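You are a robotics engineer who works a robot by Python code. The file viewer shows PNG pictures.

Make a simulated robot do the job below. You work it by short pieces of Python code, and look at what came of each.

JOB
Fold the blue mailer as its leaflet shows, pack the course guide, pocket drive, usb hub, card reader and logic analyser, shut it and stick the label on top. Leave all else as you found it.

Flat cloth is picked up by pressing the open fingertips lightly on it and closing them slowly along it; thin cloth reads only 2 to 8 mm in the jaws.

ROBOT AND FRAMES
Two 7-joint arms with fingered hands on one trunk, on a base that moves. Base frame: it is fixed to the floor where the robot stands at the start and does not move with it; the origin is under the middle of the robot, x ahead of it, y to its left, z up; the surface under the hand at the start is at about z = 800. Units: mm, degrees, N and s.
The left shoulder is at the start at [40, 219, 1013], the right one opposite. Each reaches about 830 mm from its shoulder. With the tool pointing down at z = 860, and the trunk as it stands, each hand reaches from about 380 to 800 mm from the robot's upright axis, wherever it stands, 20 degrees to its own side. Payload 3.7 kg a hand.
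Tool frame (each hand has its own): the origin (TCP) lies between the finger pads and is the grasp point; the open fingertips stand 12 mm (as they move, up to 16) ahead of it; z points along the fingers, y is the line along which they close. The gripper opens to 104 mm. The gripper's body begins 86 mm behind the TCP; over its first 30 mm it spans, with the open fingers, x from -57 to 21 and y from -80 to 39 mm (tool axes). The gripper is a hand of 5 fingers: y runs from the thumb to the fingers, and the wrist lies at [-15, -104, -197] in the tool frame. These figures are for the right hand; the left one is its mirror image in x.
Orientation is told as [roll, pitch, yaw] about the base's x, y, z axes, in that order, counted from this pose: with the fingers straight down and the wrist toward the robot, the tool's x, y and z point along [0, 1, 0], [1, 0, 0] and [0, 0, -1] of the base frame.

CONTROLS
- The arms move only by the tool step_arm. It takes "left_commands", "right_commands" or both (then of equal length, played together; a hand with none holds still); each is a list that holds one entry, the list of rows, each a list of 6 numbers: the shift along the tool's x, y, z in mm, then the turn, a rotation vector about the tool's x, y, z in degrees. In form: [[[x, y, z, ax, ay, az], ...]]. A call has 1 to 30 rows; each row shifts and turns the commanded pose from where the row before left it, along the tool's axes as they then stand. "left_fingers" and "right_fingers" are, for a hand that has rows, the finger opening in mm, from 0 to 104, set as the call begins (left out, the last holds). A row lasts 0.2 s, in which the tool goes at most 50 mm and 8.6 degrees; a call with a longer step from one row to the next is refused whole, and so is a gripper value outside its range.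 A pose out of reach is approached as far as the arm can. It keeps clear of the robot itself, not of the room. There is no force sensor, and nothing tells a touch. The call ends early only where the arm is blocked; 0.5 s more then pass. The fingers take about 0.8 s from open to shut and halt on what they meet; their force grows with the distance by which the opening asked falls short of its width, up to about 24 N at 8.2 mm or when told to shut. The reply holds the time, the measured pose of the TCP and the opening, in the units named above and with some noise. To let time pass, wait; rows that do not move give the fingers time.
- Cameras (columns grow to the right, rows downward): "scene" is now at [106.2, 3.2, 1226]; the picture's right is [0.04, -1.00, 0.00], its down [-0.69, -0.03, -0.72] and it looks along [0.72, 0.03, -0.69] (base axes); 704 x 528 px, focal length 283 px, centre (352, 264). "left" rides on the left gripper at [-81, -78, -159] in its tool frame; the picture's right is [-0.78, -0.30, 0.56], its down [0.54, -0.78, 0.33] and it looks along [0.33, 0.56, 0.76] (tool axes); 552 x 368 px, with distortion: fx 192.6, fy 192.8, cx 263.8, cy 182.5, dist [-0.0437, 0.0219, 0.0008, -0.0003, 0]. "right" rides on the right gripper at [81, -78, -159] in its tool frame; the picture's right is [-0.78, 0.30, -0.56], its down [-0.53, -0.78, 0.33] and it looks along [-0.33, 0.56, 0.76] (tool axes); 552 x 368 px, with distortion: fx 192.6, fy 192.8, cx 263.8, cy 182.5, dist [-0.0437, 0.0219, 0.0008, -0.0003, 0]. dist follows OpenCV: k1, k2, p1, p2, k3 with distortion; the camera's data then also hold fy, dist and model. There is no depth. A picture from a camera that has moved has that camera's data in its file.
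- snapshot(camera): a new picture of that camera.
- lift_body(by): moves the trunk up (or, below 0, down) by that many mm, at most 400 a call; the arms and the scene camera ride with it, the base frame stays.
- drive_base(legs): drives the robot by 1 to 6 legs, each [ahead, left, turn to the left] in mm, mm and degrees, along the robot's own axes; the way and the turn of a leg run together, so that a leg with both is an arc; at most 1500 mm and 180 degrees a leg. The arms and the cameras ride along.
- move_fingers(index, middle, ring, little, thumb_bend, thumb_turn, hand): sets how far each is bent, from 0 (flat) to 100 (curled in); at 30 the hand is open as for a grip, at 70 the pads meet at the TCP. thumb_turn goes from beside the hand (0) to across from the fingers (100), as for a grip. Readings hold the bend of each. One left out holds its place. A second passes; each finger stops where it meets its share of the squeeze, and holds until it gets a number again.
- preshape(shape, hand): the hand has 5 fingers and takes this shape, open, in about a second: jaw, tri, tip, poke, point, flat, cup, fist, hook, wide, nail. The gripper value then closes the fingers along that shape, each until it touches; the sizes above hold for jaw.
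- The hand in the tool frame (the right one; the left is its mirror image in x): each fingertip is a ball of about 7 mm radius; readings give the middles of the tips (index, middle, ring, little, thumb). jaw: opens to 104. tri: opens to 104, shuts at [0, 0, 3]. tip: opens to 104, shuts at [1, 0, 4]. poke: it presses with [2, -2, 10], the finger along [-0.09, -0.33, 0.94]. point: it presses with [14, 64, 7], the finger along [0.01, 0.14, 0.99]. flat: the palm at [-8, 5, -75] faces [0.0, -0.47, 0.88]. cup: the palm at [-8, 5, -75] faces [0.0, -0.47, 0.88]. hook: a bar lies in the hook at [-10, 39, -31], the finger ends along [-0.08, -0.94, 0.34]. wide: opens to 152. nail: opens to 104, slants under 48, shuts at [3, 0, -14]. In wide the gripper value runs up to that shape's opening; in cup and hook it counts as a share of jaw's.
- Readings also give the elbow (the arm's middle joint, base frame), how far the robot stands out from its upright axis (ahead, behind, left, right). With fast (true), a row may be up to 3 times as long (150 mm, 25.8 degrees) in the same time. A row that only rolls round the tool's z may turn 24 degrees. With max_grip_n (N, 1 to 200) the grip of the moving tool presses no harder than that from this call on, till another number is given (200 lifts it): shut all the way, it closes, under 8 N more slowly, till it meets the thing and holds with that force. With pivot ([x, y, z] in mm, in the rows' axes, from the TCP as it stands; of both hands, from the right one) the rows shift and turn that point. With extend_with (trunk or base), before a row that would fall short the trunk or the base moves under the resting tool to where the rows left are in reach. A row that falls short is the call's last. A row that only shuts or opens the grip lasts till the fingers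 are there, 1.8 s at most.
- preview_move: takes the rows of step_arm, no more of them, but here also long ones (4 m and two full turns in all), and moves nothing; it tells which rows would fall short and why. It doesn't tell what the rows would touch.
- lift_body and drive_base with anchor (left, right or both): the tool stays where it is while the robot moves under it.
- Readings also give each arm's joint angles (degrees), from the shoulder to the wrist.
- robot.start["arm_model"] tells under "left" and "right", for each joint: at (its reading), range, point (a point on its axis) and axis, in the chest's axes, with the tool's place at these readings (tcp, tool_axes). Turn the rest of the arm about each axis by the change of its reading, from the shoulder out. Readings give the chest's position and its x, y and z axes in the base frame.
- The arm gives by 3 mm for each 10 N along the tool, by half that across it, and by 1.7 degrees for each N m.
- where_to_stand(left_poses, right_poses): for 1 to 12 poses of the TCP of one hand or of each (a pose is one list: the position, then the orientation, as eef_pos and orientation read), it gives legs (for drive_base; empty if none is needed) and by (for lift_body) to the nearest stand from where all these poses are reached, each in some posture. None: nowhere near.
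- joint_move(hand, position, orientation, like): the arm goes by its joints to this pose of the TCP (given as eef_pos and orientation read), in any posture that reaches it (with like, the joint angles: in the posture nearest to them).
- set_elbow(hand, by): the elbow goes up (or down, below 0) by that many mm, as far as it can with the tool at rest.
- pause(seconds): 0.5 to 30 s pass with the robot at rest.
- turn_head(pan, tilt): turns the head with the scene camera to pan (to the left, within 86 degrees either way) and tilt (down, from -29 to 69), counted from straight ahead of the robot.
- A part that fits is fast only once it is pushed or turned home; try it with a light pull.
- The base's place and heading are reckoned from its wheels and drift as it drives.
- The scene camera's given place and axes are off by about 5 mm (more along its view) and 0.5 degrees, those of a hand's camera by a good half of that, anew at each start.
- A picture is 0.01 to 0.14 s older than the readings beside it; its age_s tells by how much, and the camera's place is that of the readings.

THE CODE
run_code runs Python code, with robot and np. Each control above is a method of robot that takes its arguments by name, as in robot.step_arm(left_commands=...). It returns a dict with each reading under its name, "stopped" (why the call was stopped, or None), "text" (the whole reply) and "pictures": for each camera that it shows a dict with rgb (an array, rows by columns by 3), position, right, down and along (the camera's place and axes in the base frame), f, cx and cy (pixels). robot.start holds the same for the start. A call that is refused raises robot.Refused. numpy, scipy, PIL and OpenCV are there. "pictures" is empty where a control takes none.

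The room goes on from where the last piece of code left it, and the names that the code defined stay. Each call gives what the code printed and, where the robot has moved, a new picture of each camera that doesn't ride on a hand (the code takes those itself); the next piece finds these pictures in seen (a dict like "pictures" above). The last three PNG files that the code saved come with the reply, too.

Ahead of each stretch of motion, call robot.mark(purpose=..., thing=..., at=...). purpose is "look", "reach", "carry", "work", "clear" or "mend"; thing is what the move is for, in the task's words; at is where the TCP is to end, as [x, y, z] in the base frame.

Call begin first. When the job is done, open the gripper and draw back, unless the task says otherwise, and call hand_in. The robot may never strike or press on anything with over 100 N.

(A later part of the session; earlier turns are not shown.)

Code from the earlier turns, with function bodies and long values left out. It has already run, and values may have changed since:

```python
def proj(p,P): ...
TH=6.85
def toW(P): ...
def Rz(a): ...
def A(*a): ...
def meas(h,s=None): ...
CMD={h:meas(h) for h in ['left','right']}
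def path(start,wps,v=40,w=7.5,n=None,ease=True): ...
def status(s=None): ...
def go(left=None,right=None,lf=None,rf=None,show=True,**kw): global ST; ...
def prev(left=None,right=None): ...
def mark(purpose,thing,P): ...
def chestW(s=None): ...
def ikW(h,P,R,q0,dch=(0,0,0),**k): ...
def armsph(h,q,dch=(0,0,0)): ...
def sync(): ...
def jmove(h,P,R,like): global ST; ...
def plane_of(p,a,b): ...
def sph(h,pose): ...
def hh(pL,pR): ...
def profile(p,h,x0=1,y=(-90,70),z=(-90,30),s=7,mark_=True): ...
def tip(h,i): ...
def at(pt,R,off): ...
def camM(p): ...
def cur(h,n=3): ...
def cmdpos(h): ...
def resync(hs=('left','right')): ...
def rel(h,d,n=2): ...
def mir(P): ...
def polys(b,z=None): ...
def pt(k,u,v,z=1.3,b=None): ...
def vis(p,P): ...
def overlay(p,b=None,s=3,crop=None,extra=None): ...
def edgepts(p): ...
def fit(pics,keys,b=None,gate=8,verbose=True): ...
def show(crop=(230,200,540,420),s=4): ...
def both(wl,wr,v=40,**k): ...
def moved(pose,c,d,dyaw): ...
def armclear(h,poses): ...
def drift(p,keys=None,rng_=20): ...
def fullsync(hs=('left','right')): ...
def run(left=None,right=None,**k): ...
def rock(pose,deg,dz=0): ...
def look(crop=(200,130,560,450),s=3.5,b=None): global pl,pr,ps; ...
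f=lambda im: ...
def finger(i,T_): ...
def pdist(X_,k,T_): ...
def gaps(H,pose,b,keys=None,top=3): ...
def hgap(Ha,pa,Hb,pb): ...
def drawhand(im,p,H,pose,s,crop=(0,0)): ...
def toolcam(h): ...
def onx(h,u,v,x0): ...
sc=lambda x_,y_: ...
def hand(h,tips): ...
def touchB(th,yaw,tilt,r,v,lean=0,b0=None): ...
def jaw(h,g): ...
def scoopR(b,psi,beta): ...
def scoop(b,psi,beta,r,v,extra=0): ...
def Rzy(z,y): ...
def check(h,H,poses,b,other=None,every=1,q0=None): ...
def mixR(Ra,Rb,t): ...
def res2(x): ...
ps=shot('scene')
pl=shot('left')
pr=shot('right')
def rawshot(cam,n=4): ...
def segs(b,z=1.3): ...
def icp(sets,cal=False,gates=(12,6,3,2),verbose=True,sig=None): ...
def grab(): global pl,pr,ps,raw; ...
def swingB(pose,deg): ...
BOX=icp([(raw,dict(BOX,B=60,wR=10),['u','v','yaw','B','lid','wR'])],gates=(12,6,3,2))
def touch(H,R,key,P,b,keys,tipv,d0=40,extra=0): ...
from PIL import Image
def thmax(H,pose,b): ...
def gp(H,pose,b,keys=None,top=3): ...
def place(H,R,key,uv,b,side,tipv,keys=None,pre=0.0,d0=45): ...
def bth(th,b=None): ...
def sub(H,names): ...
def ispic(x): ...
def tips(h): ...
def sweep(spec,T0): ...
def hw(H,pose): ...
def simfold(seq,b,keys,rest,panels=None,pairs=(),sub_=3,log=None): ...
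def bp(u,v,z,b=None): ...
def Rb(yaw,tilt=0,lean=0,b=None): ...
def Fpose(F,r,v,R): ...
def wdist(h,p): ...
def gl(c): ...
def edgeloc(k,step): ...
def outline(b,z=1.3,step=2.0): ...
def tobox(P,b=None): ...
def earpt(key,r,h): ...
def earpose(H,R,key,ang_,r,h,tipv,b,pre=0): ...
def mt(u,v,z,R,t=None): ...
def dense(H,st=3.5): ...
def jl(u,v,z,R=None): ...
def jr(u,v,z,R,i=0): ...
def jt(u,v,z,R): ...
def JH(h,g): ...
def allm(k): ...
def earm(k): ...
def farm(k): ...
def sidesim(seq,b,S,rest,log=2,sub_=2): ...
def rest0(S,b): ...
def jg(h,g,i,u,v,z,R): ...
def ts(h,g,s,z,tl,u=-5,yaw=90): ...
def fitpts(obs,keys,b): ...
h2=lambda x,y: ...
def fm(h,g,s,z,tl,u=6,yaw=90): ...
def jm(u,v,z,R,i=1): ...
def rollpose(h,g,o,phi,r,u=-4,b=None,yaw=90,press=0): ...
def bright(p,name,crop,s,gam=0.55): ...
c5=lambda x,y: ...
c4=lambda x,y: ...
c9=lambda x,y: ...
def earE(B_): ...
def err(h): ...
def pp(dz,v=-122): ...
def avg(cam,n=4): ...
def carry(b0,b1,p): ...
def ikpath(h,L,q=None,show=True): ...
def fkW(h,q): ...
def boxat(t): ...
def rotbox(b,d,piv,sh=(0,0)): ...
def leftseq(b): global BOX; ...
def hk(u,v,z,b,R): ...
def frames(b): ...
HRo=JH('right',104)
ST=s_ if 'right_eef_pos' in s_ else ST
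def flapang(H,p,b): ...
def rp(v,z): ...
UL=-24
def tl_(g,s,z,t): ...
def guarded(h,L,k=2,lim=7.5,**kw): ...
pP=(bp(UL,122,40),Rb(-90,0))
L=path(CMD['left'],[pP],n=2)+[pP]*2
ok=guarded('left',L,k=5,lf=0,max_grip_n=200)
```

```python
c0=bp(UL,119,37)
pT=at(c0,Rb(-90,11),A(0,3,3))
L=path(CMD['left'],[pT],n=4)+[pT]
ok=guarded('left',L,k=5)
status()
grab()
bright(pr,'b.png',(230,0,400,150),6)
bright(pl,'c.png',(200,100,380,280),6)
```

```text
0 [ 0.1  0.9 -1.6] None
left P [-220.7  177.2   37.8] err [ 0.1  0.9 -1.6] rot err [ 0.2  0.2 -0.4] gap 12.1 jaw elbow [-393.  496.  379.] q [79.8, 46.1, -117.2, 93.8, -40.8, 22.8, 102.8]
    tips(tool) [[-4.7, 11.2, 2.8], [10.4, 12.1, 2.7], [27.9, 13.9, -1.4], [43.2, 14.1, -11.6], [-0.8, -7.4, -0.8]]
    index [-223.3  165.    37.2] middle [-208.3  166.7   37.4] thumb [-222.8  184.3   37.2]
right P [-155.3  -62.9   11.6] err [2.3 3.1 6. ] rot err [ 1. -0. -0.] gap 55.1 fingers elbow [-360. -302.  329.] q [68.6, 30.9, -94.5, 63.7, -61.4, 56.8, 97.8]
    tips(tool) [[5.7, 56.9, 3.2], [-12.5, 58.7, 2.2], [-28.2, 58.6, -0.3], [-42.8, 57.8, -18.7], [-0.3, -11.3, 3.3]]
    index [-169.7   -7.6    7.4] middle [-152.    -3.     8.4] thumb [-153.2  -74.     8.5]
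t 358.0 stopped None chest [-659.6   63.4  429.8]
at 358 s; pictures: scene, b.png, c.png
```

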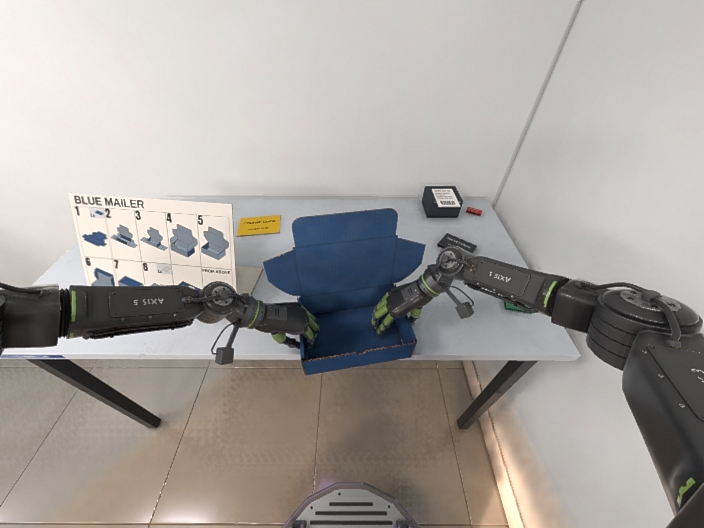

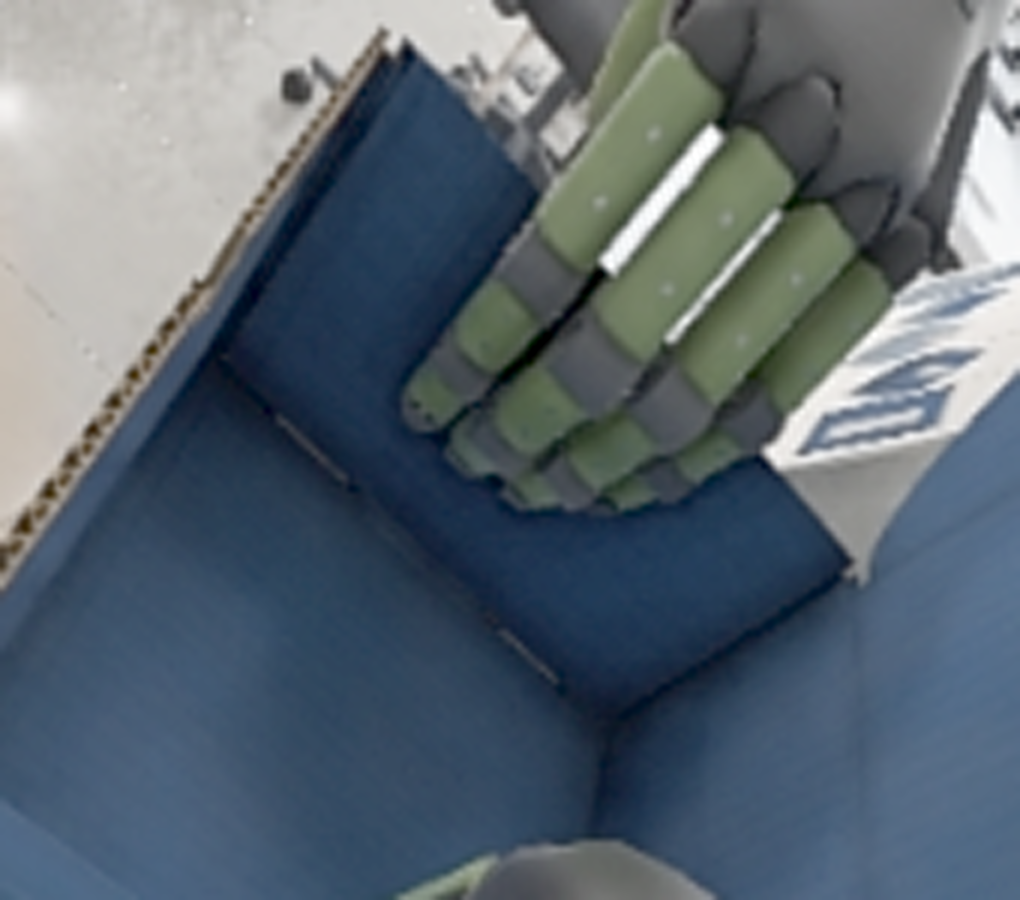

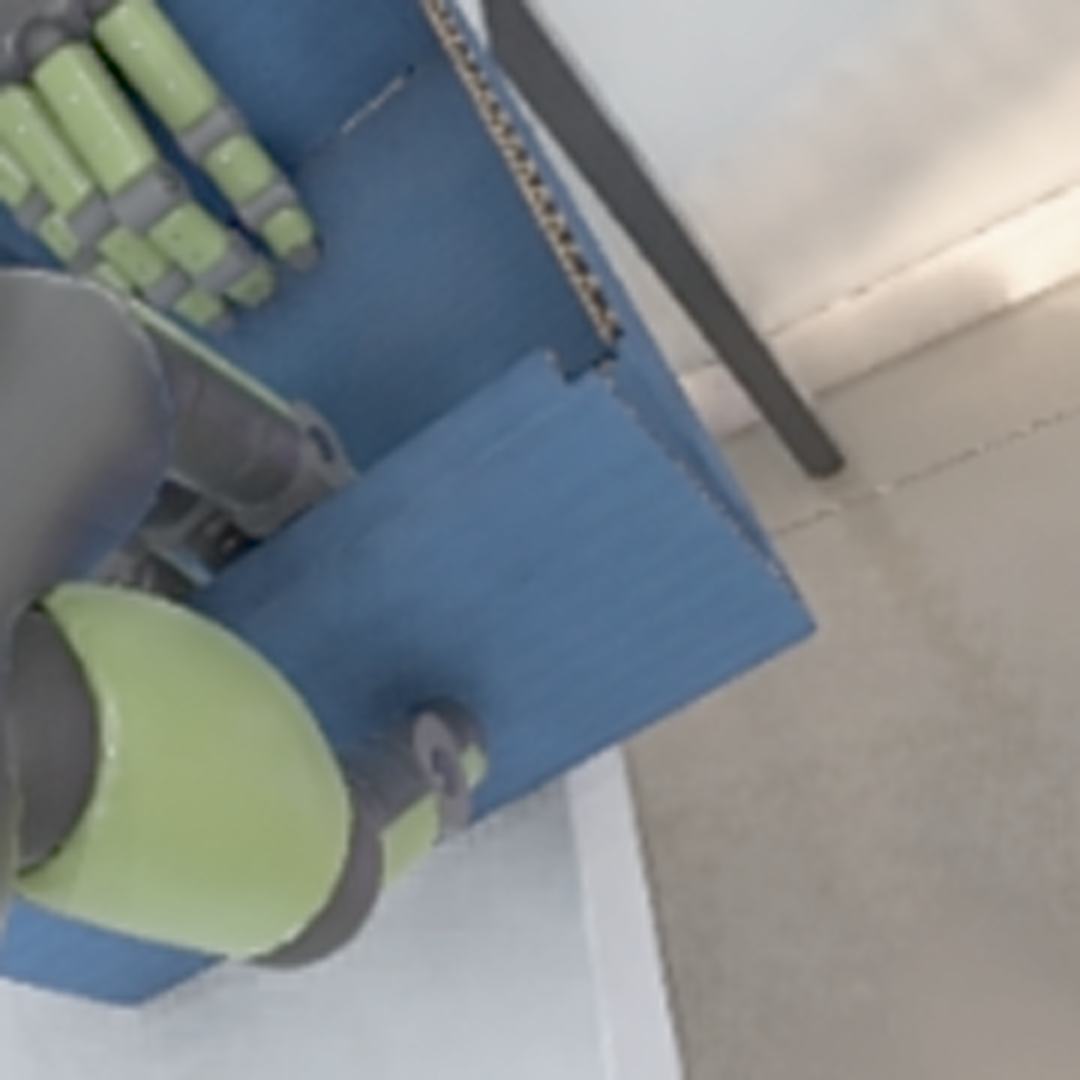

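```python
c0=tips('left')[[0,4]].mean(0); print(tobox(c0))
pT=at(bp(UL,120,32),Rb(-90,-5),A(0,2,2))
L=path(CMD['left'],[pT],n=5)+[pT]
_=ikpath('left',L); prev(left=L)
mark('work','blue mailer left inner wall tabs',pT[0])
ok=guarded('left',L,k=6)
status()
grab()
bright(pr,'b.png',(230,0,400,150),6)
bright(pl,'c.png',(200,100,380,280),6)
```

```text
[-26.48 121.34  37.2 ]
   [-221.  176.   39.] [  82.   45. -120.   94.  -42.   22.  106.] 0.0 dq 3
   [-221.  176.   37.] [  87.   41. -126.   95.  -45.   20.  112.] 0.0 dq 6
   [-221.  176.   36.] [  92.   37. -132.   95.  -46.   18.  118.] 0.0 dq 6
   [-221.  176.   35.] [  96.   32. -138.   95.  -47.   17.  124.] 0.0 dq 5
   [-221.  176.   34.] [  97.   30. -140.   95.  -47.   17.  126.] 0.0 dq 2
   [-221.  176.   34.] [  97.   30. -140.   95.  -47.   17.  126.] 0.0 dq 0
every row is in reach
left fingertips at the last pose, as now bent (base frame): [[112.0, 176.0, 831.0], [127.0, 179.0, 831.0], [144.0, 182.0, 835.0], [159.0, 186.0, 846.0], [111.0, 194.0, 836.0]]
0 [ 0.6 -0.7  3.6] None
left P [-220.1  174.9   37.8] err [ 0.6 -0.7  3.6] rot err [-0.5  0.  -0.4] gap 10.4 jaw elbow [-341.  438.  448.] q [96.8, 31.9, -137.4, 95.5, -51.7, 18.4, 128.7]
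    tips(tool) [[-5.9, 10.8, 2.6], [11.2, 10.8, 2.6], [27.7, 11.4, -0.2], [43.1, 9.7, -12.4], [-0.2, -7.6, 1.2]]
    index [-224.1  163.4   34.4] middle [-207.2  166.4   34.3] thumb [-221.6  182.4   37.2]
right P [-155.3  -61.4   15.2] err [2.2 4.6 9.6] rot err [ 1.3 -0.2 -0.1] gap 56.6 fingers elbow [-359. -305.  326.] q [68.8, 31.0, -94.3, 63.9, -61.2, 56.8, 97.9]
    tips(tool) [[6.8, 59.2, 2.6], [-10.3, 58.5, 5.3], [-28.2, 58.6, -0.3], [-42.8, 57.8, -18.7], [0.2, -12.6, 3.1]]
    index [-171.1   -3.9   11.8] middle [-154.1   -2.     9.3] thumb [-153.5  -73.9   12.3]
t 359.7 stopped None chest [-659.4   62.8  429.1]
at 360 s; pictures: scene, b.png, c.png
```

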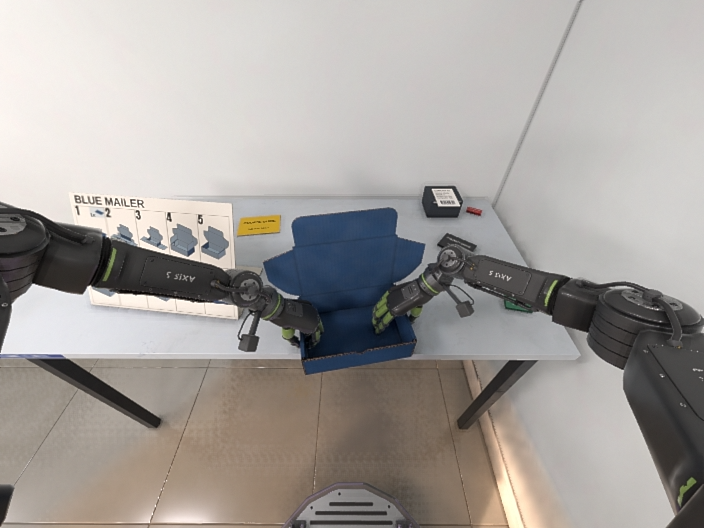

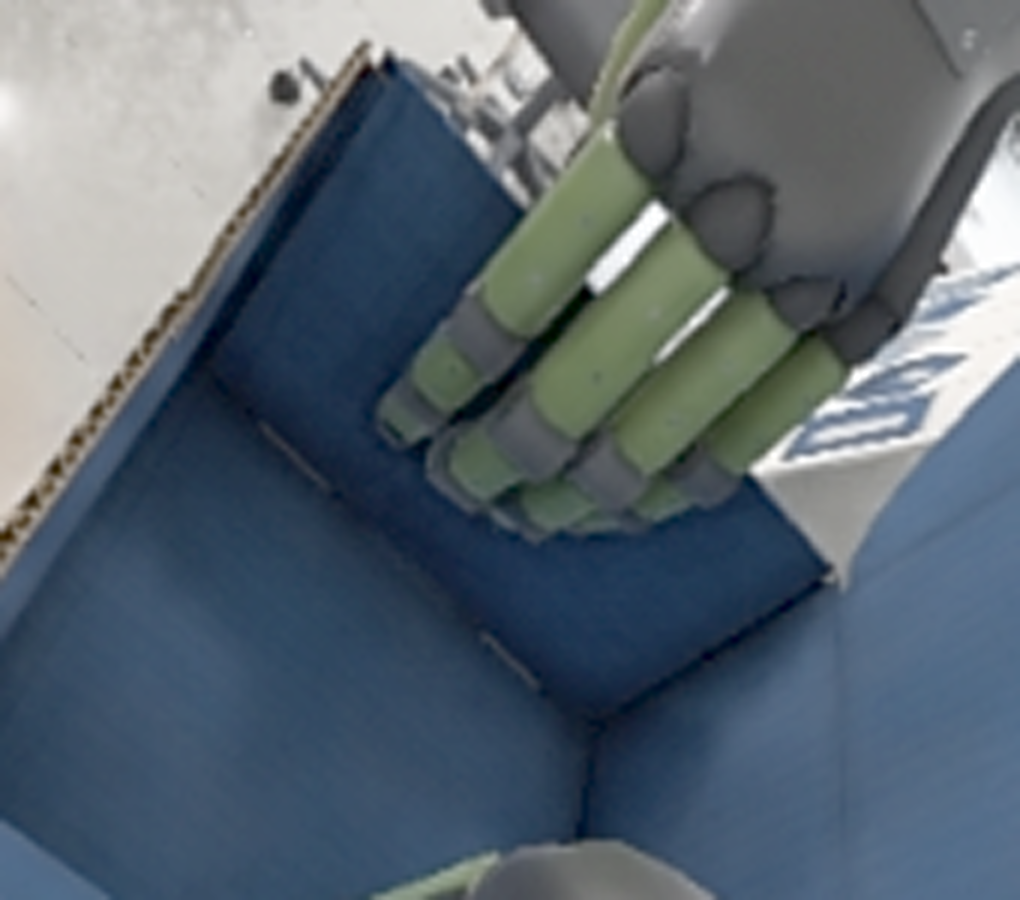

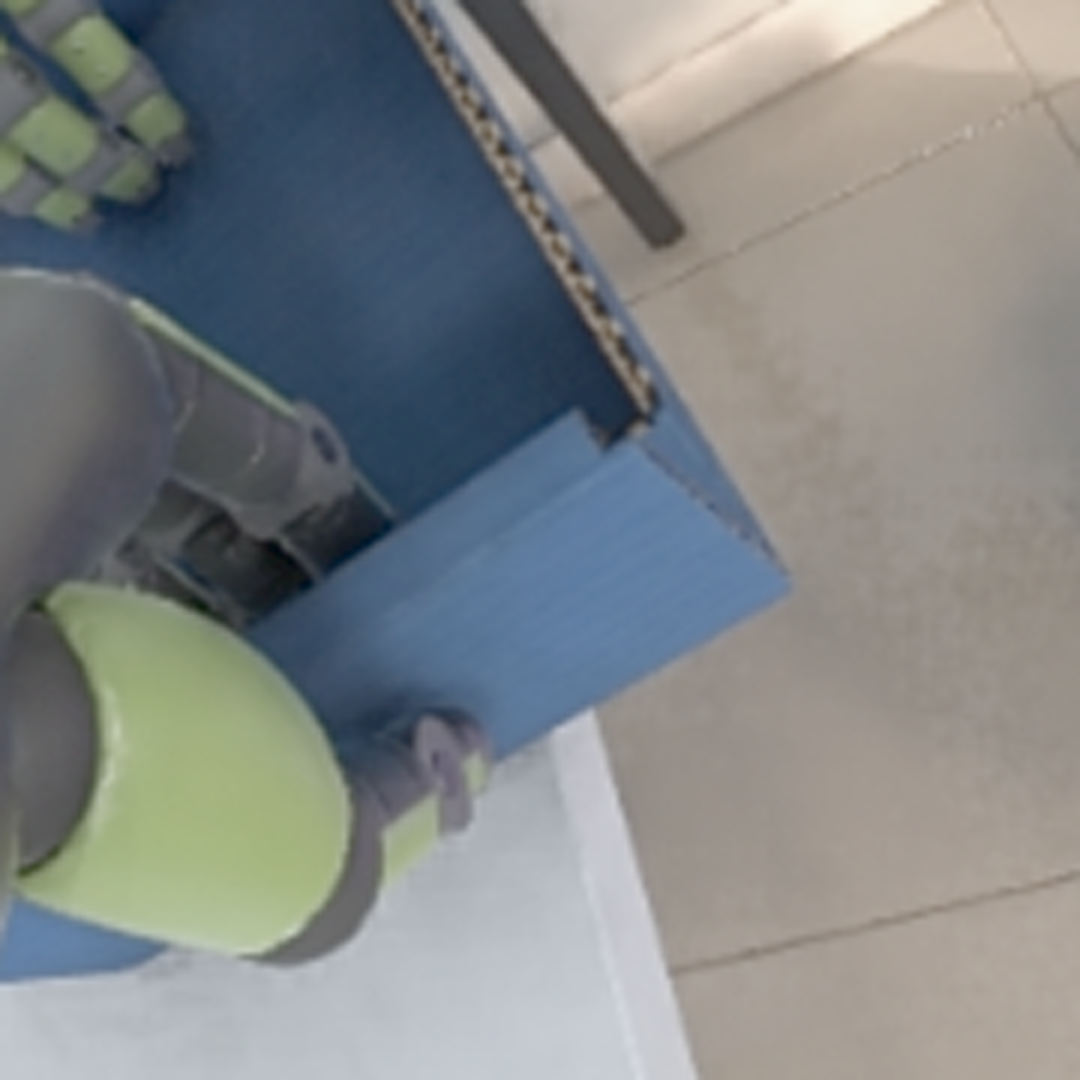

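```python
r=icp([(raw,dict(BOX,oL=90,sL=72,iL=108,eFL=90,eBL=90),['u','v','yaw','F','B','lid'])],gates=(5,3,2)); BOX.update(r)
pm=meas('right'); print(tobox(pm[0]), tobox(tips('right')[4]))
Pq=bp(-3,-122.5,33); Rq=Rb(89,0)
mark('reach','blue mailer right side wall',Pq)
go(right=[(CMD['right'][0]+A(1,3,12),mixR(CMD['right'][1],Rq,.3)),(Pq+A(0,1,-5),mixR(CMD['right'][1],Rq,.8))],show=False)
go(right=[(Pq,Rq)]*3,rf=0)
print(robot.start['arm_model'].keys())
C_,Rc=chestW()
print(ST['robot x, y, heading'],toW(np.r_[ST['robot x, y, heading'][:2],800]))
```

```text
u -176.8(0.3) v 57.3(0.3) yaw 11.2(0.1) F 85.9(0.3) B 86.4(0.4) lid 1.2(0.6)
  n,px [(418, 0.88), (303, 0.35), (298, 0.22)]
[  -1.84 -120.59   15.2 ] [  -2.53 -133.24   12.3 ]
left P [-218.4  174.4   38.5] err [ 2.3 -1.2  4.3] rot err [-0.6 -0.1 -0.4] gap 10.5 jaw elbow [-344.  436.  447.] q [97.0, 31.9, -137.4, 95.6, -51.8, 18.1, 128.8]
    tips(tool) [[-5.9, 10.8, 2.6], [12.2, 12.3, 2.9], [27.6, 10.3, 0.4], [43.9, 9.8, -11.9], [-0.2, -7.6, 1.2]]
    index [-222.4  162.9   35.1] middle [-204.3  164.6   34.7] thumb [-219.9  181.9   37.9]
right P [-156.3  -63.9   33.2] err [-0.2 -0.4  0.2] rot err [-0.5  0.2 -0. ] gap 60.1 jaw elbow [-357. -311.  337.] q [70.7, 32.1, -94.1, 66.0, -60.9, 59.1, 98.8]
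    tips(tool) [[5.3, 42.6, 4.1], [-11.1, 44.8, 3.3], [-26.7, 48.8, -0.5], [-42.1, 50.1, -15.7], [0.2, -25.7, 3.2]]
    index [-169.   -22.9   28.8] middle [-153.3  -17.8   29.5] thumb [-152.   -89.2   30.2]
t 361.6 stopped None chest [-657.3   62.4  427.8]
dict_keys(['left', 'right'])
[-314.8, 24.2, 6.6] [-664.95   64.94   -1.  ]
at 362 s; pictures: scene
```

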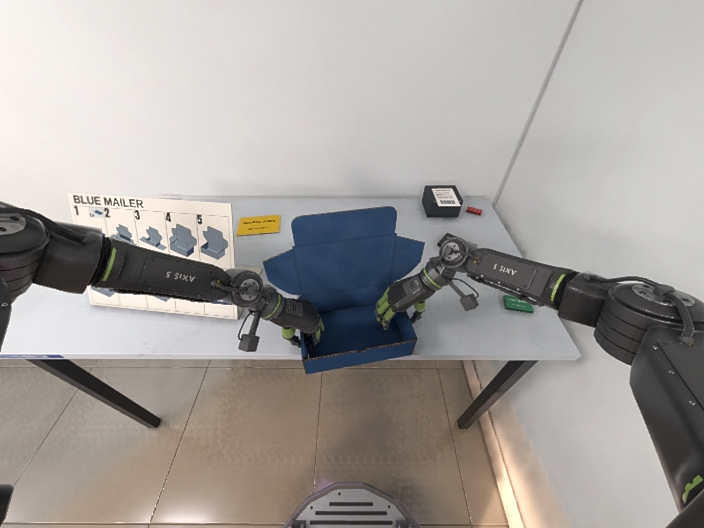

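```python
s_=robot.snapshot(camera='scene'); print([k for k in s_.keys()])
if 'right_eef_pos' in s_: ST=s_
status()
grab(); bright(ps,'a.png',(240,200,440,390),5)
```

```text
['stopped', 'text', 'taken', 'pictures']
left P [-218.4  174.4   38.5] err [ 2.3 -1.2  4.3] rot err [-0.6 -0.1 -0.4] gap 10.5 jaw elbow [-344.  436.  447.] q [97.0, 31.9, -137.4, 95.6, -51.8, 18.1, 128.8]
    tips(tool) [[-5.9, 10.8, 2.6], [12.2, 12.3, 2.9], [27.6, 10.3, 0.4], [43.9, 9.8, -11.9], [-0.2, -7.6, 1.2]]
    index [-222.4  162.9   35.1] middle [-204.3  164.6   34.7] thumb [-219.9  181.9   37.9]
right P [-156.3  -63.9   33.2] err [-0.2 -0.4  0.2] rot err [-0.5  0.2 -0. ] gap 60.1 jaw elbow [-357. -311.  337.] q [70.7, 32.1, -94.1, 66.0, -60.9, 59.1, 98.8]
    tips(tool) [[5.3, 42.6, 4.1], [-11.1, 44.8, 3.3], [-26.7, 48.8, -0.5], [-42.1, 50.1, -15.7], [0.2, -25.7, 3.2]]
    index [-169.   -22.9   28.8] middle [-153.3  -17.8   29.5] thumb [-152.   -89.2   30.2]
t 361.6 stopped None chest [-657.3   62.4  427.8]
at 364 s; pictures: a.png
```

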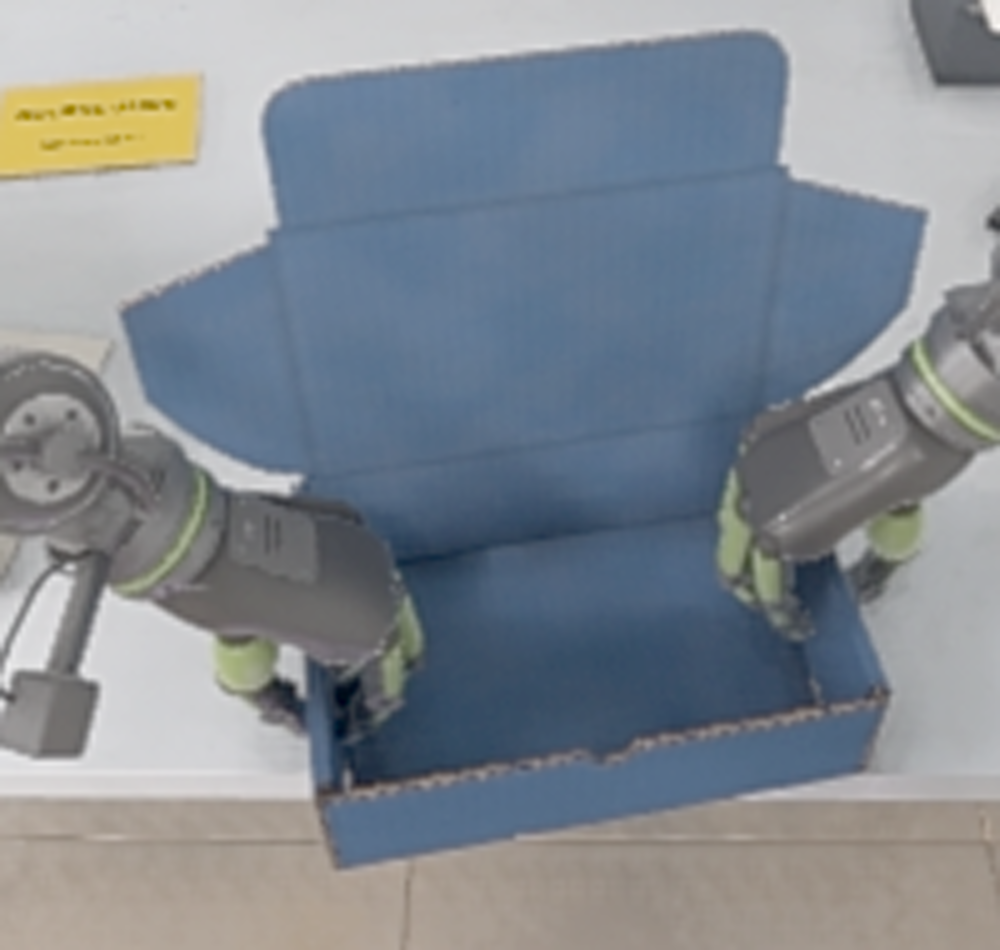

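```python
mark('carry','blue mailer',A(48,-108,34))
pl_=CMD['left']; pr_=CMD['right']
go(left=[(pl_[0]+A(1,0,4.5),pl_[1])],right=[(pr_[0]+A(0,0,0.5),pr_[1])])
def axisW():
    x,y,hd=ST['robot x, y, heading']; return toW(A(x,y,800))[:2],hd-TH
def drive(legs,**k):
    global ST
    a0,h0=axisW()
    s=robot.drive_base(legs=legs,**k); ST=s
    a1,h1=axisW(); d=h1-h0
    print('axis',np.round(a1,1),'heading',round(h1,2),'stopped',s['stopped'])
    return a0,h0,a1,h1
def ride(a0,h0,a1,h1):
    Q=Rz(h1-h0)
    for h in ('left','right'):
        P,R=CMD[h]; CMD[h]=(A(*a1,0)+Q@(P-A(*a0,0)),Q@R)
print(TH,axisW())
if ST['right_finger_gap']<14:
    m=drive([[235,44,-9]]); ride(*m); status()
    Q=Rz(m[3]-m[1]); c=A(*m[2],0)+Q@(A(BOX['u'],BOX['v'],0)-A(*m[0],0)); BOX.update(u=c[0],v=c[1],yaw=BOX['yaw']+m[3]-m[1])
    grab()
    r=icp([(raw,BOX,['u','v','yaw'])],gates=(10,5,3)); r=icp([(raw,r,['u','v','yaw','F','B','lid'])],gates=(4,3,2))
    Image.fromarray(overlay(ps,r,2,(0,100,704,460))).save('a.png')
```

```text
left P [-217.5  173.1   41.6] err [ 2.1 -2.4  2.9] rot err [-0.7 -0.2 -0.7] gap 9.6 jaw elbow [-342.  441.  450.] q [97.3, 31.9, -137.4, 95.8, -51.7, 18.2, 128.9]
    tips(tool) [[-5.9, 12.1, 4.4], [11.0, 12.9, 3.0], [27.9, 11.5, 0.6], [43.5, 10.7, -12.4], [-1.4, -7.1, 0.9]]
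    index [-221.4  160.6   36.3] middle [-204.6  162.5   37.7] thumb [-220.1  180.    41.2]
right P [-156.7  -60.5   34.4] err [-0.6  3.   0.9] rot err [-0.3  0.4  0.2] gap 1.0 jaw elbow [-358. -307.  335.] q [70.7, 31.9, -94.1, 66.1, -60.8, 59.2, 98.9]
    tips(tool) [[6.7, 1.8, 3.1], [-12.3, 1.9, 3.1], [-26.6, 2.9, -0.1], [-41.6, 3.5, -13.5], [0.9, -16.9, 1.4]]
    index [-163.6  -59.9   31.3] middle [-144.9  -56.4   31.2] thumb [-154.5  -77.3   33.1]
t 364.8 stopped None chest [-657.2   62.8  427.4]
6.85 (array([-664.95,   64.94]), -0.25)
axis [-420.7   89.1] heading -8.55 stopped None
left P [ 35.8 128.7  40.7] err [-0.1 -5.6  2. ] rot err [-0.5 -0.2 -0.7] gap 8.1 jaw elbow [-48. 409. 448.] q [96.0, 32.2, -136.3, 95.5, -54.7, 18.5, 131.2]
    tips(tool) [[-7.3, 12.7, 4.0], [11.4, 13.5, 4.1], [27.9, 11.5, 0.6], [43.5, 10.7, -12.4], [-0.4, -5.5, 0.8]]
    index [ 28.8 116.2  35.7] middle [ 47.5 115.9  35.6] thumb [ 35.2 134.3  40.3]
right P [  61.5 -112.3   34.1] err [-2.8 -0.8  0.6] rot err [-0.2  0.3 -0.1] gap 2.0 jaw elbow [-175. -327.  338.] q [70.2, 31.5, -94.1, 65.4, -60.8, 58.9, 98.3]
    tips(tool) [[6.7, 0.8, 3.8], [-7.9, 2.3, 2.7], [-28.2, 3.6, 0.0], [-41.5, 3.0, -12.7], [0.8, -17.1, 2.2]]
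    index [  54.8 -111.7   30.3] middle [  69.3 -109.7   31.4] thumb [  61.2 -129.4   32. ]
t 367.5 stopped None chest [-414.8   86.8  433.7]
u 64.4(0.2) v 3.2(0.4) yaw 3.5(0.1)
  n,px [(437, 1.24), (398, 0.79), (354, 0.34)]
u 67.8(0.3) v 3.6(0.3) yaw 3.5(0.1) F 82.2(0.3) B 88.8(0.3) lid -1.1(0.5)
  n,px [(408, 1.02), (361, 0.34), (337, 0.24)]
at 367 s; pictures: scene, a.png
```

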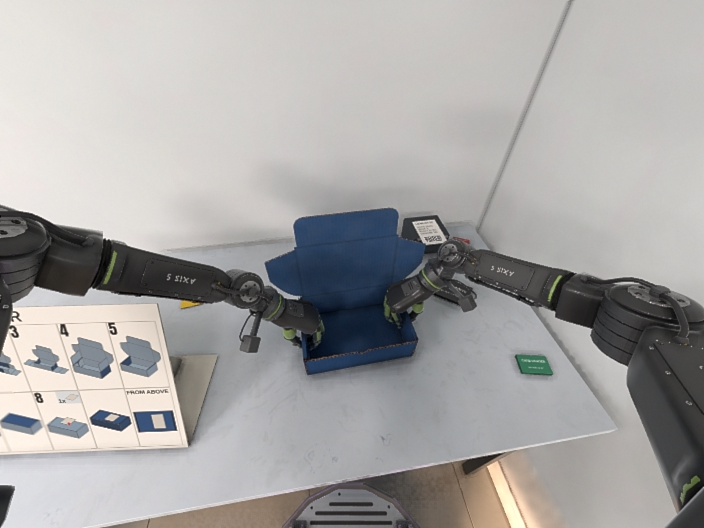

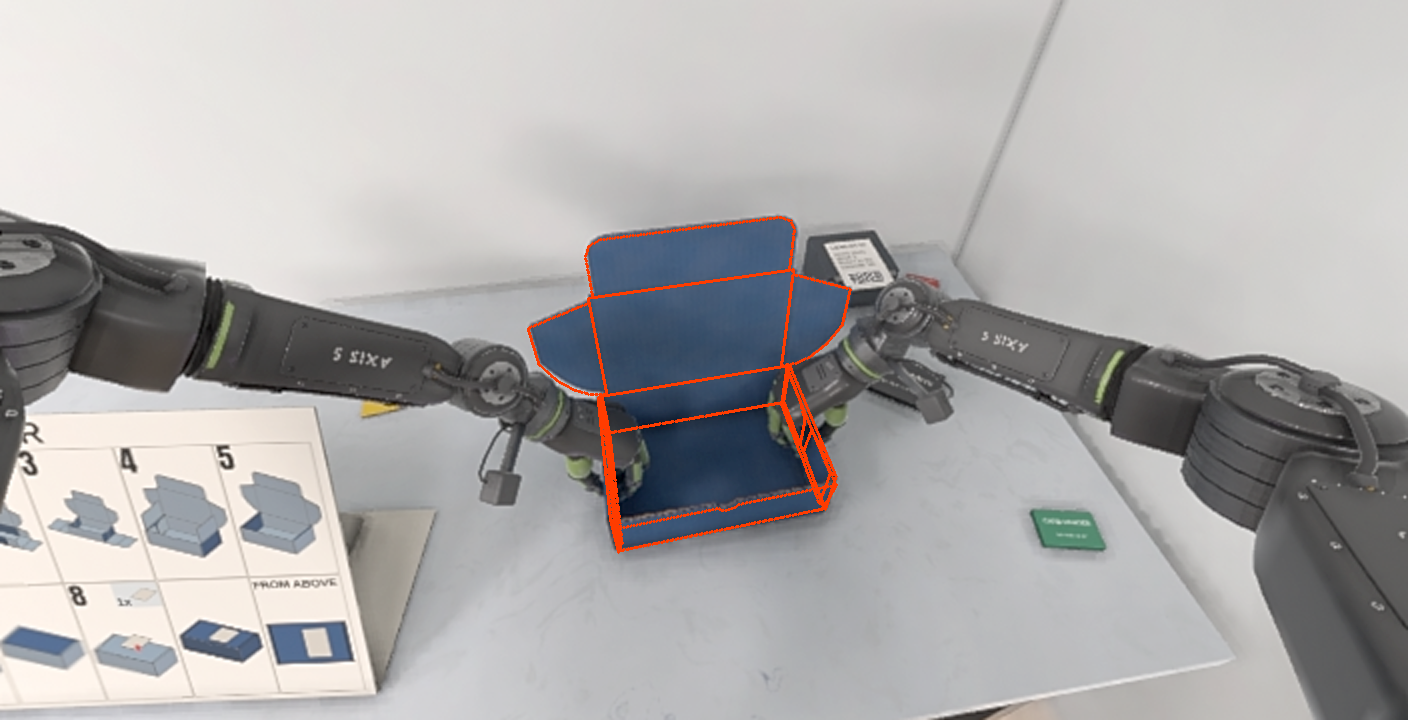

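```python
BOX.update(r); BOX.update(u=66,F=86)
bright(pl,'a.png',(275,150,335,200),18)
for sL in (90,75,60):
    b=dict(BOX,sL=sL,iL=180-sL)
    a=proj(pl,pt('sL',-79,203.5,0,b))[0]; c=proj(pl,pt('iL',-79,209.5,0,b))[0]; c2=proj(pl,pt('sL',-79,209.5,0,b))[0]
    print(sL,np.round(a,1),np.round(c-a,1),np.round(c2-a,1))
pLm=meas('left'); HLs=dense(hand('left',np.array(ST['left_fingertips'])))
print(tobox(pLm[0]),[np.round(tobox(t),1) for t in tips('left')])
qR=np.array(ST['right_joint angles'])
for yw,tl,u in [(30,15,-62),(30,25,-60),(15,25,-60),(15,30,-57),(0,25,-58),(30,35,-56)]:
    P,R=jg('right',104,1,u,120.5,88,Rb(yw,tl))
    q,e=ikW('right',P,R,qR)
    print(yw,tl,u,np.round(P),hgap(HRo,(P,R),HLs,pLm),np.round(q),round(e,1),gaps(HRo,(P,R),BOX,top=4)[2:],np.round(tobox(P+R@A(81,-78,-159))))
print(np.round(tobox(pLm[0]+pLm[1]@A(-81,-78,-159))))
```

```text
90 [302.  168.7] [-3.8 -6.6] [-3.7 -6. ]
75 [302.3 169.1] [-4.8 -7.5] [-4.4 -6.5]
60 [302.6 169.4] [-5.4 -8. ] [-4.8 -6.6]
[-22.61 126.75  40.7 ] [array([-30.3, 114.7,  35.7]), array([-11.7, 113.2,  35.6]), array([  4.8, 114.3,  39.3]), array([ 20.4, 113.5,  52.4]), array([-22.8, 132.4,  40.3])]
30 15 -62 [-58.  97.  77.] (3, 'ring2', 'palm') [  -1.    4.  -33.  120. -161.   65.  169.] 29.8 [(3.3, 'oL', 'middle3', (-62, 214, 6)), (5.7, 'eFL', 'middle3', (-169, 149, 3))] [-259.  113.  210.]
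30 25 -60 [-53.  99.  67.] (4, 'ring2', 'palm') [ -22.  -20.  -18.  119. -161.   54.  131.] 7.7 [(3.3, 'oL', 'middle3', (-60, 214, 6)), (5.7, 'eFL', 'middle3', (-169, 151, 3))] [-273.  104.  178.]
15 25 -60 [-57. 113.  67.] (8, 'ring2', 'palm') [ -30.  -20.  -21.  117. -161.   34.  133.] 37.1 [(3.3, 'oL', 'middle3', (-60, 214, 6)), (5.7, 'eFL', 'middle3', (-169, 151, 3))] [-270.  159.  178.]
15 30 -57 [-52. 114.  62.] (7, 'ring2', 'palm') [ -30.  -20.  -22.  115. -161.   28.  132.] 24.1 [(3.3, 'oL', 'middle3', (-57, 214, 6)), (5.8, 'eFL', 'middle3', (-169, 154, 3))] [-274.  158.  161.]
0 25 -58 [-55. 128.  67.] (11, 'ring2', 'palm') [ -36.  -20.  -25.  112. -161.   13.  135.] 67.1 [(3.3, 'oL', 'middle3', (-58, 214, 6)), (5.7, 'eFL', 'middle3', (-169, 153, 3))] [-251.  213.  178.]
30 35 -56 [-45. 102.  57.] (4, 'ring2', 'palm') [  70.   18. -131.  115.  -34.  -67.  115.] 0.0 [(3.3, 'oL', 'middle3', (-56, 214, 6)), (5.8, 'eFL', 'middle3', (-169, 155, 3))] [-280.   97.  143.]
[-102.  195.  205.]
at 367 s; pictures: a.png
```

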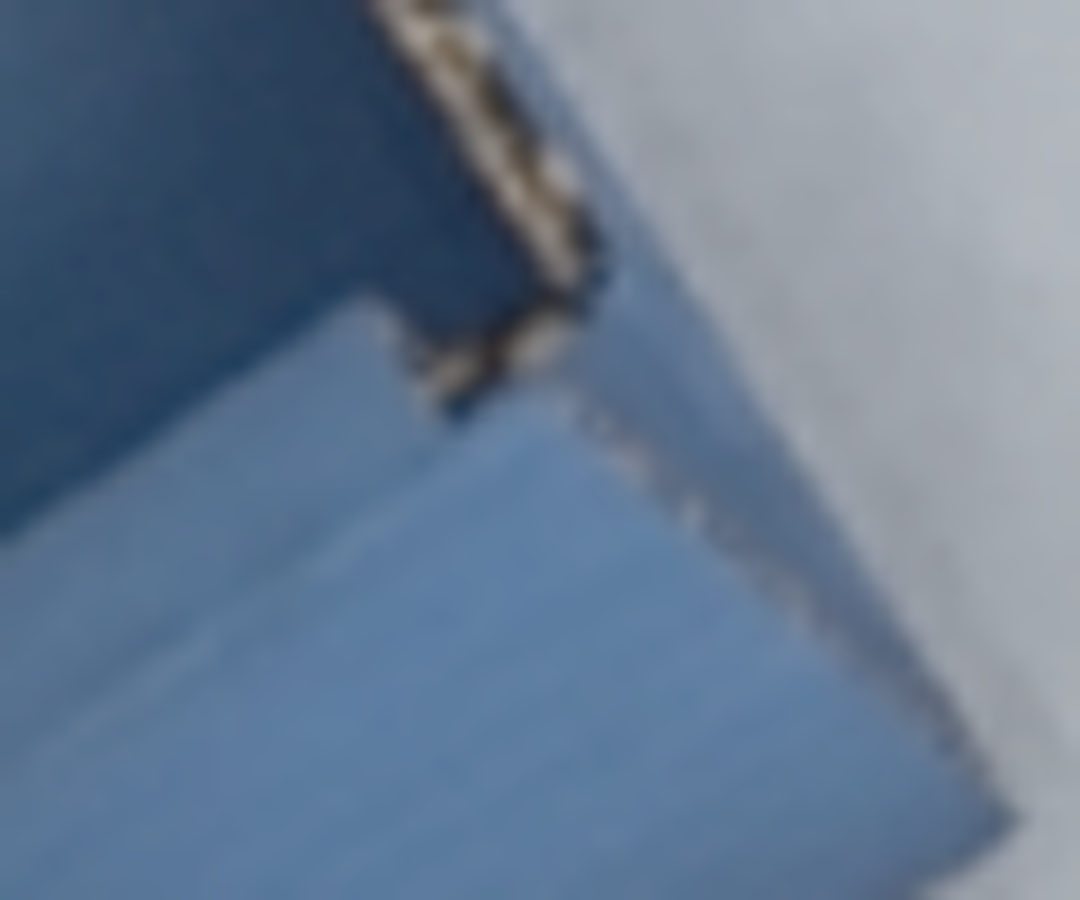

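```python
im0=pr['rgb'].copy(); pr0=pr
p=(bp(-23,122.5,39),CMD['left'][1])
mark('work','blue mailer left inner wall tabs',p[0])
pr_=CMD['right']
go(left=[p]*3,lf=20)
grab()
bright(pr0,'a.png',(230,20,400,170),6)
bright(pr,'b.png',(230,20,400,170),6)
bright(pl,'c.png',(275,150,335,200),18)
```

```text
left P [ 36.  119.8  41.5] err [ 0.4 -4.6  2.5] rot err [-0.4 -0.1 -0.7] gap 20.4 jaw elbow [-46. 402. 450.] q [96.2, 30.6, -136.5, 95.1, -54.5, 18.0, 132.4]
    tips(tool) [[-6.7, 16.3, 3.6], [10.9, 17.1, 4.9], [28.2, 16.2, -0.2], [43.1, 17.7, -12.7], [-0.1, -15.4, 2.5]]
    index [ 29.7 103.7  36.6] middle [ 47.3 103.4  35.3] thumb [ 35.5 135.4  40.2]
right P [  63.2 -111.3   34.5] err [-1.1  0.2  1. ] rot err [-0.2  0.3 -0.1] gap 0.7 jaw elbow [-176. -323.  336.] q [70.2, 31.4, -94.0, 65.1, -60.7, 59.1, 98.1]
    tips(tool) [[6.7, -0.2, 2.7], [-12.0, 1.2, 2.2], [-28.1, 2.4, -0.6], [-41.9, 4.0, -13.0], [1.2, -18.5, 1.6]]
    index [  56.5 -111.7   31.8] middle [  75.2 -109.7   32.2] thumb [  62.6 -129.8   33. ]
t 368.6 stopped None chest [-414.8   86.7  433.7]
at 369 s; pictures: scene, a.png, b.png, c.png
```

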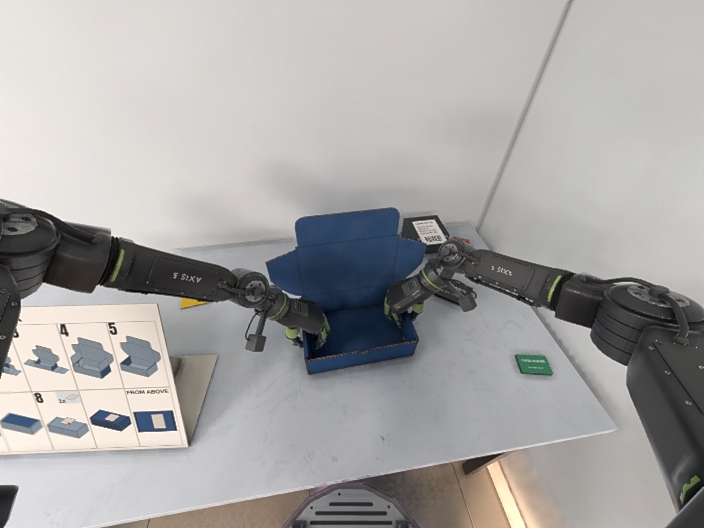

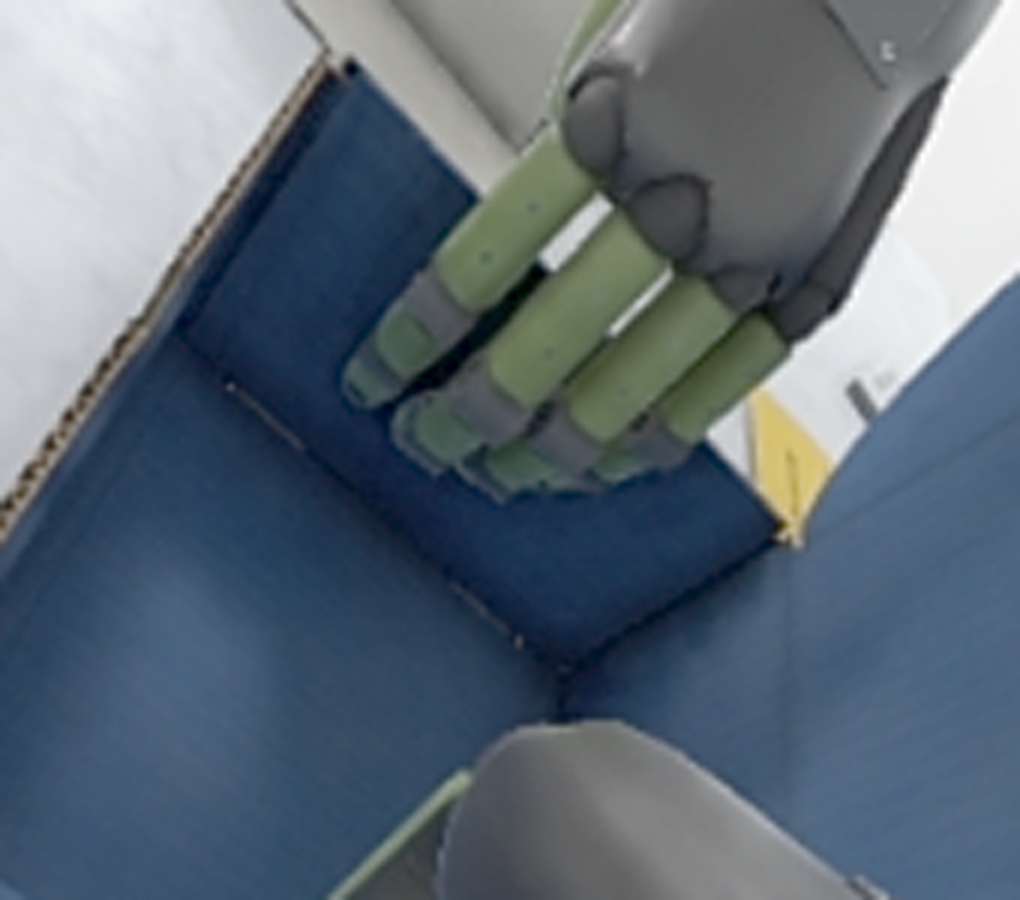

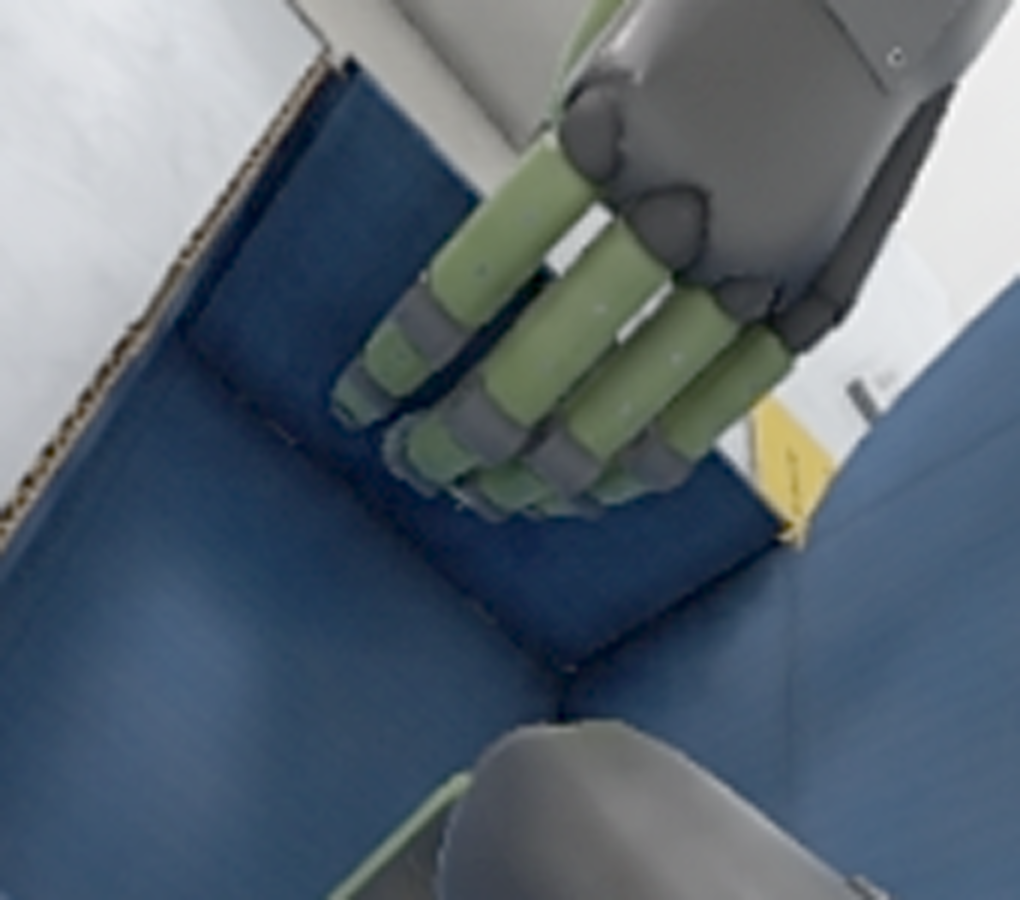

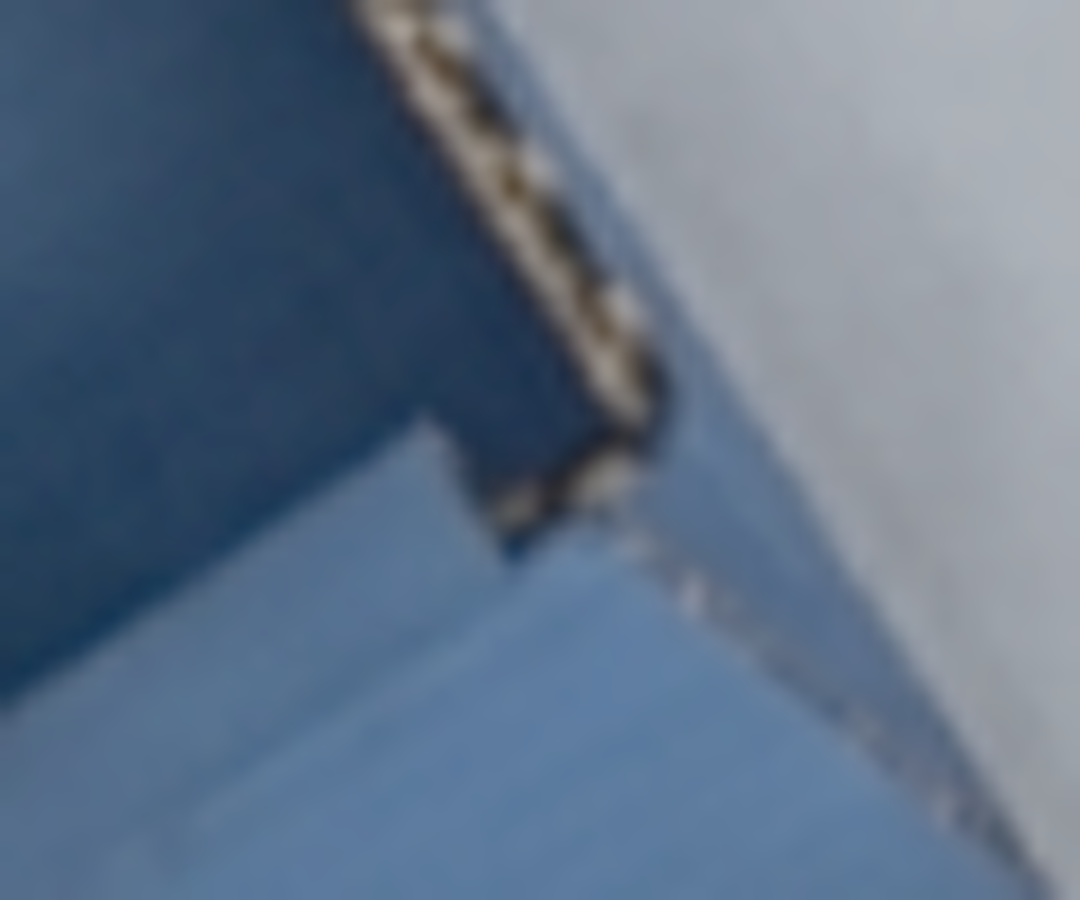

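```python
old={h:CMD[h] for h in CMD}
fullsync(); print({h:np.round(CMD[h][0]-old[h][0],1) for h in CMD}, err('left'), err('right'))
Rl_=Rb(-90,2)
def lp(v,z): return jg('left',20,1,-8,v,z,Rl_)
vw=tobox(tips('left')[4])[1]; print('thumb v',vw)
wps=[lp(106,60),lp(109,91),lp(120.5,93),lp(120.5,87)]
L=path(CMD['left'],wps,v=22)
print([gaps(JH('left',20),p,BOX,top=1) for p in L])
_=ikpath('left',L,show=False); print(np.round(_[-1]))
```

```text
{'left': array([-0.2, -4.3,  2.1]), 'right': array([-2.1,  0. ,  0.9])} [ 0.56 -0.32  0.43] [1.   0.13 0.06]
thumb v 133.43221607348286
[[(3.6, 'oL', 'thumb3', (-21, 174, -11))], [(4.8, 'iL', 'middle3', (-8, 224, -12))], [(5.1, 'iL', 'middle3', (-8, 203, -11))], [(5.2, 'iL', 'middle3', (-8, 196, 1))], [(-0.6, 'iL', 'middle3', (-8, 202, 2))]]
[  98.   42. -131.  101.  -52.   22.  127.]
at 369 s; pictures: scene
```

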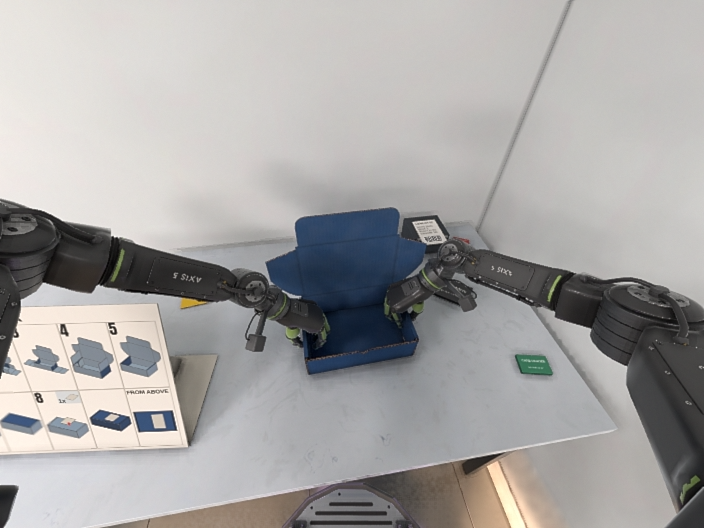

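```python
gq=56
def lp(v,z): return jg('left',gq,1,-8,v,z,Rl_)
wps=[lp(90,62),lp(103,94),lp(119,96),lp(120.5,88),lp(120.5,79)]
L=path(CMD['left'],wps,v=17)
print([gaps(JH('left',gq),p,BOX,top=1)[0][:3] for p in L])
pr_=CMD['right']
Rl=[(pr_[0]+A(0,0,-min(3,i*0.7)),pr_[1]) for i in range(len(L))]
mark('work','blue mailer left side wall top',L[-1][0])
run(left=L,right=Rl,lf=gq)
print([np.round(tobox(t),1) for t in tips('left')])
grab()
bright(pr,'b.png',(230,10,400,160),6)
bright(pl,'c.png',(200,120,380,280),6)
```

```text
[(20.8, 'oL', 'thumb3'), (21.9, 'iL', 'middle3'), (17.1, 'iL', 'middle3'), (14.9, 'iL', 'middle3'), (9.0, 'iL', 'middle3'), (-0.9, 'iL', 'middle3'), (-8.4, 'sL', 'index3')]
left P [ 39.3 155.2  87.8] err [ 2.  -2.2  5.9] rot err [-0.9 -0.3  0.1] gap 55.9 jaw elbow [-82. 476. 446.] q [96.7, 45.5, -129.3, 100.7, -50.9, 22.8, 122.8]
    tips(tool) [[-6.3, 34.3, 3.2], [11.0, 34.8, 2.2], [28.0, 35.3, 0.3], [43.0, 38.7, -11.4], [-0.7, -35.1, 2.9]]
    index [ 35.2 120.4  86.3] middle [ 52.5 121.1  87.4] thumb [ 36.5 190.   83.1]
right P [  62.4 -111.    32.5] err [0.1 0.4 1.1] rot err [-0.2 -0.  -0.1] gap 0.7 jaw elbow [-175. -321.  334.] q [70.0, 31.1, -93.9, 64.5, -60.6, 59.2, 97.8]
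    tips(tool) [[6.7, -0.2, 2.7], [-12.0, 1.2, 2.2], [-27.7, 2.4, -0.6], [-41.9, 4.0, -13.0], [1.2, -18.5, 1.6]]
    index [  55.7 -111.4   29.8] middle [  74.3 -109.4   30.2] thumb [  61.7 -129.5   31. ]
t 370.5 stopped None chest [-416.2   86.3  434. ]
[array([-23.7, 118.5,  86.3]), array([ -6.4, 118.1,  87.4]), array([ 10.6, 117.7,  89.4]), array([ 25.6, 114.9, 101.3]), array([-18.2, 187.9,  83.1])]
at 370 s; pictures: scene, b.png, c.png
```

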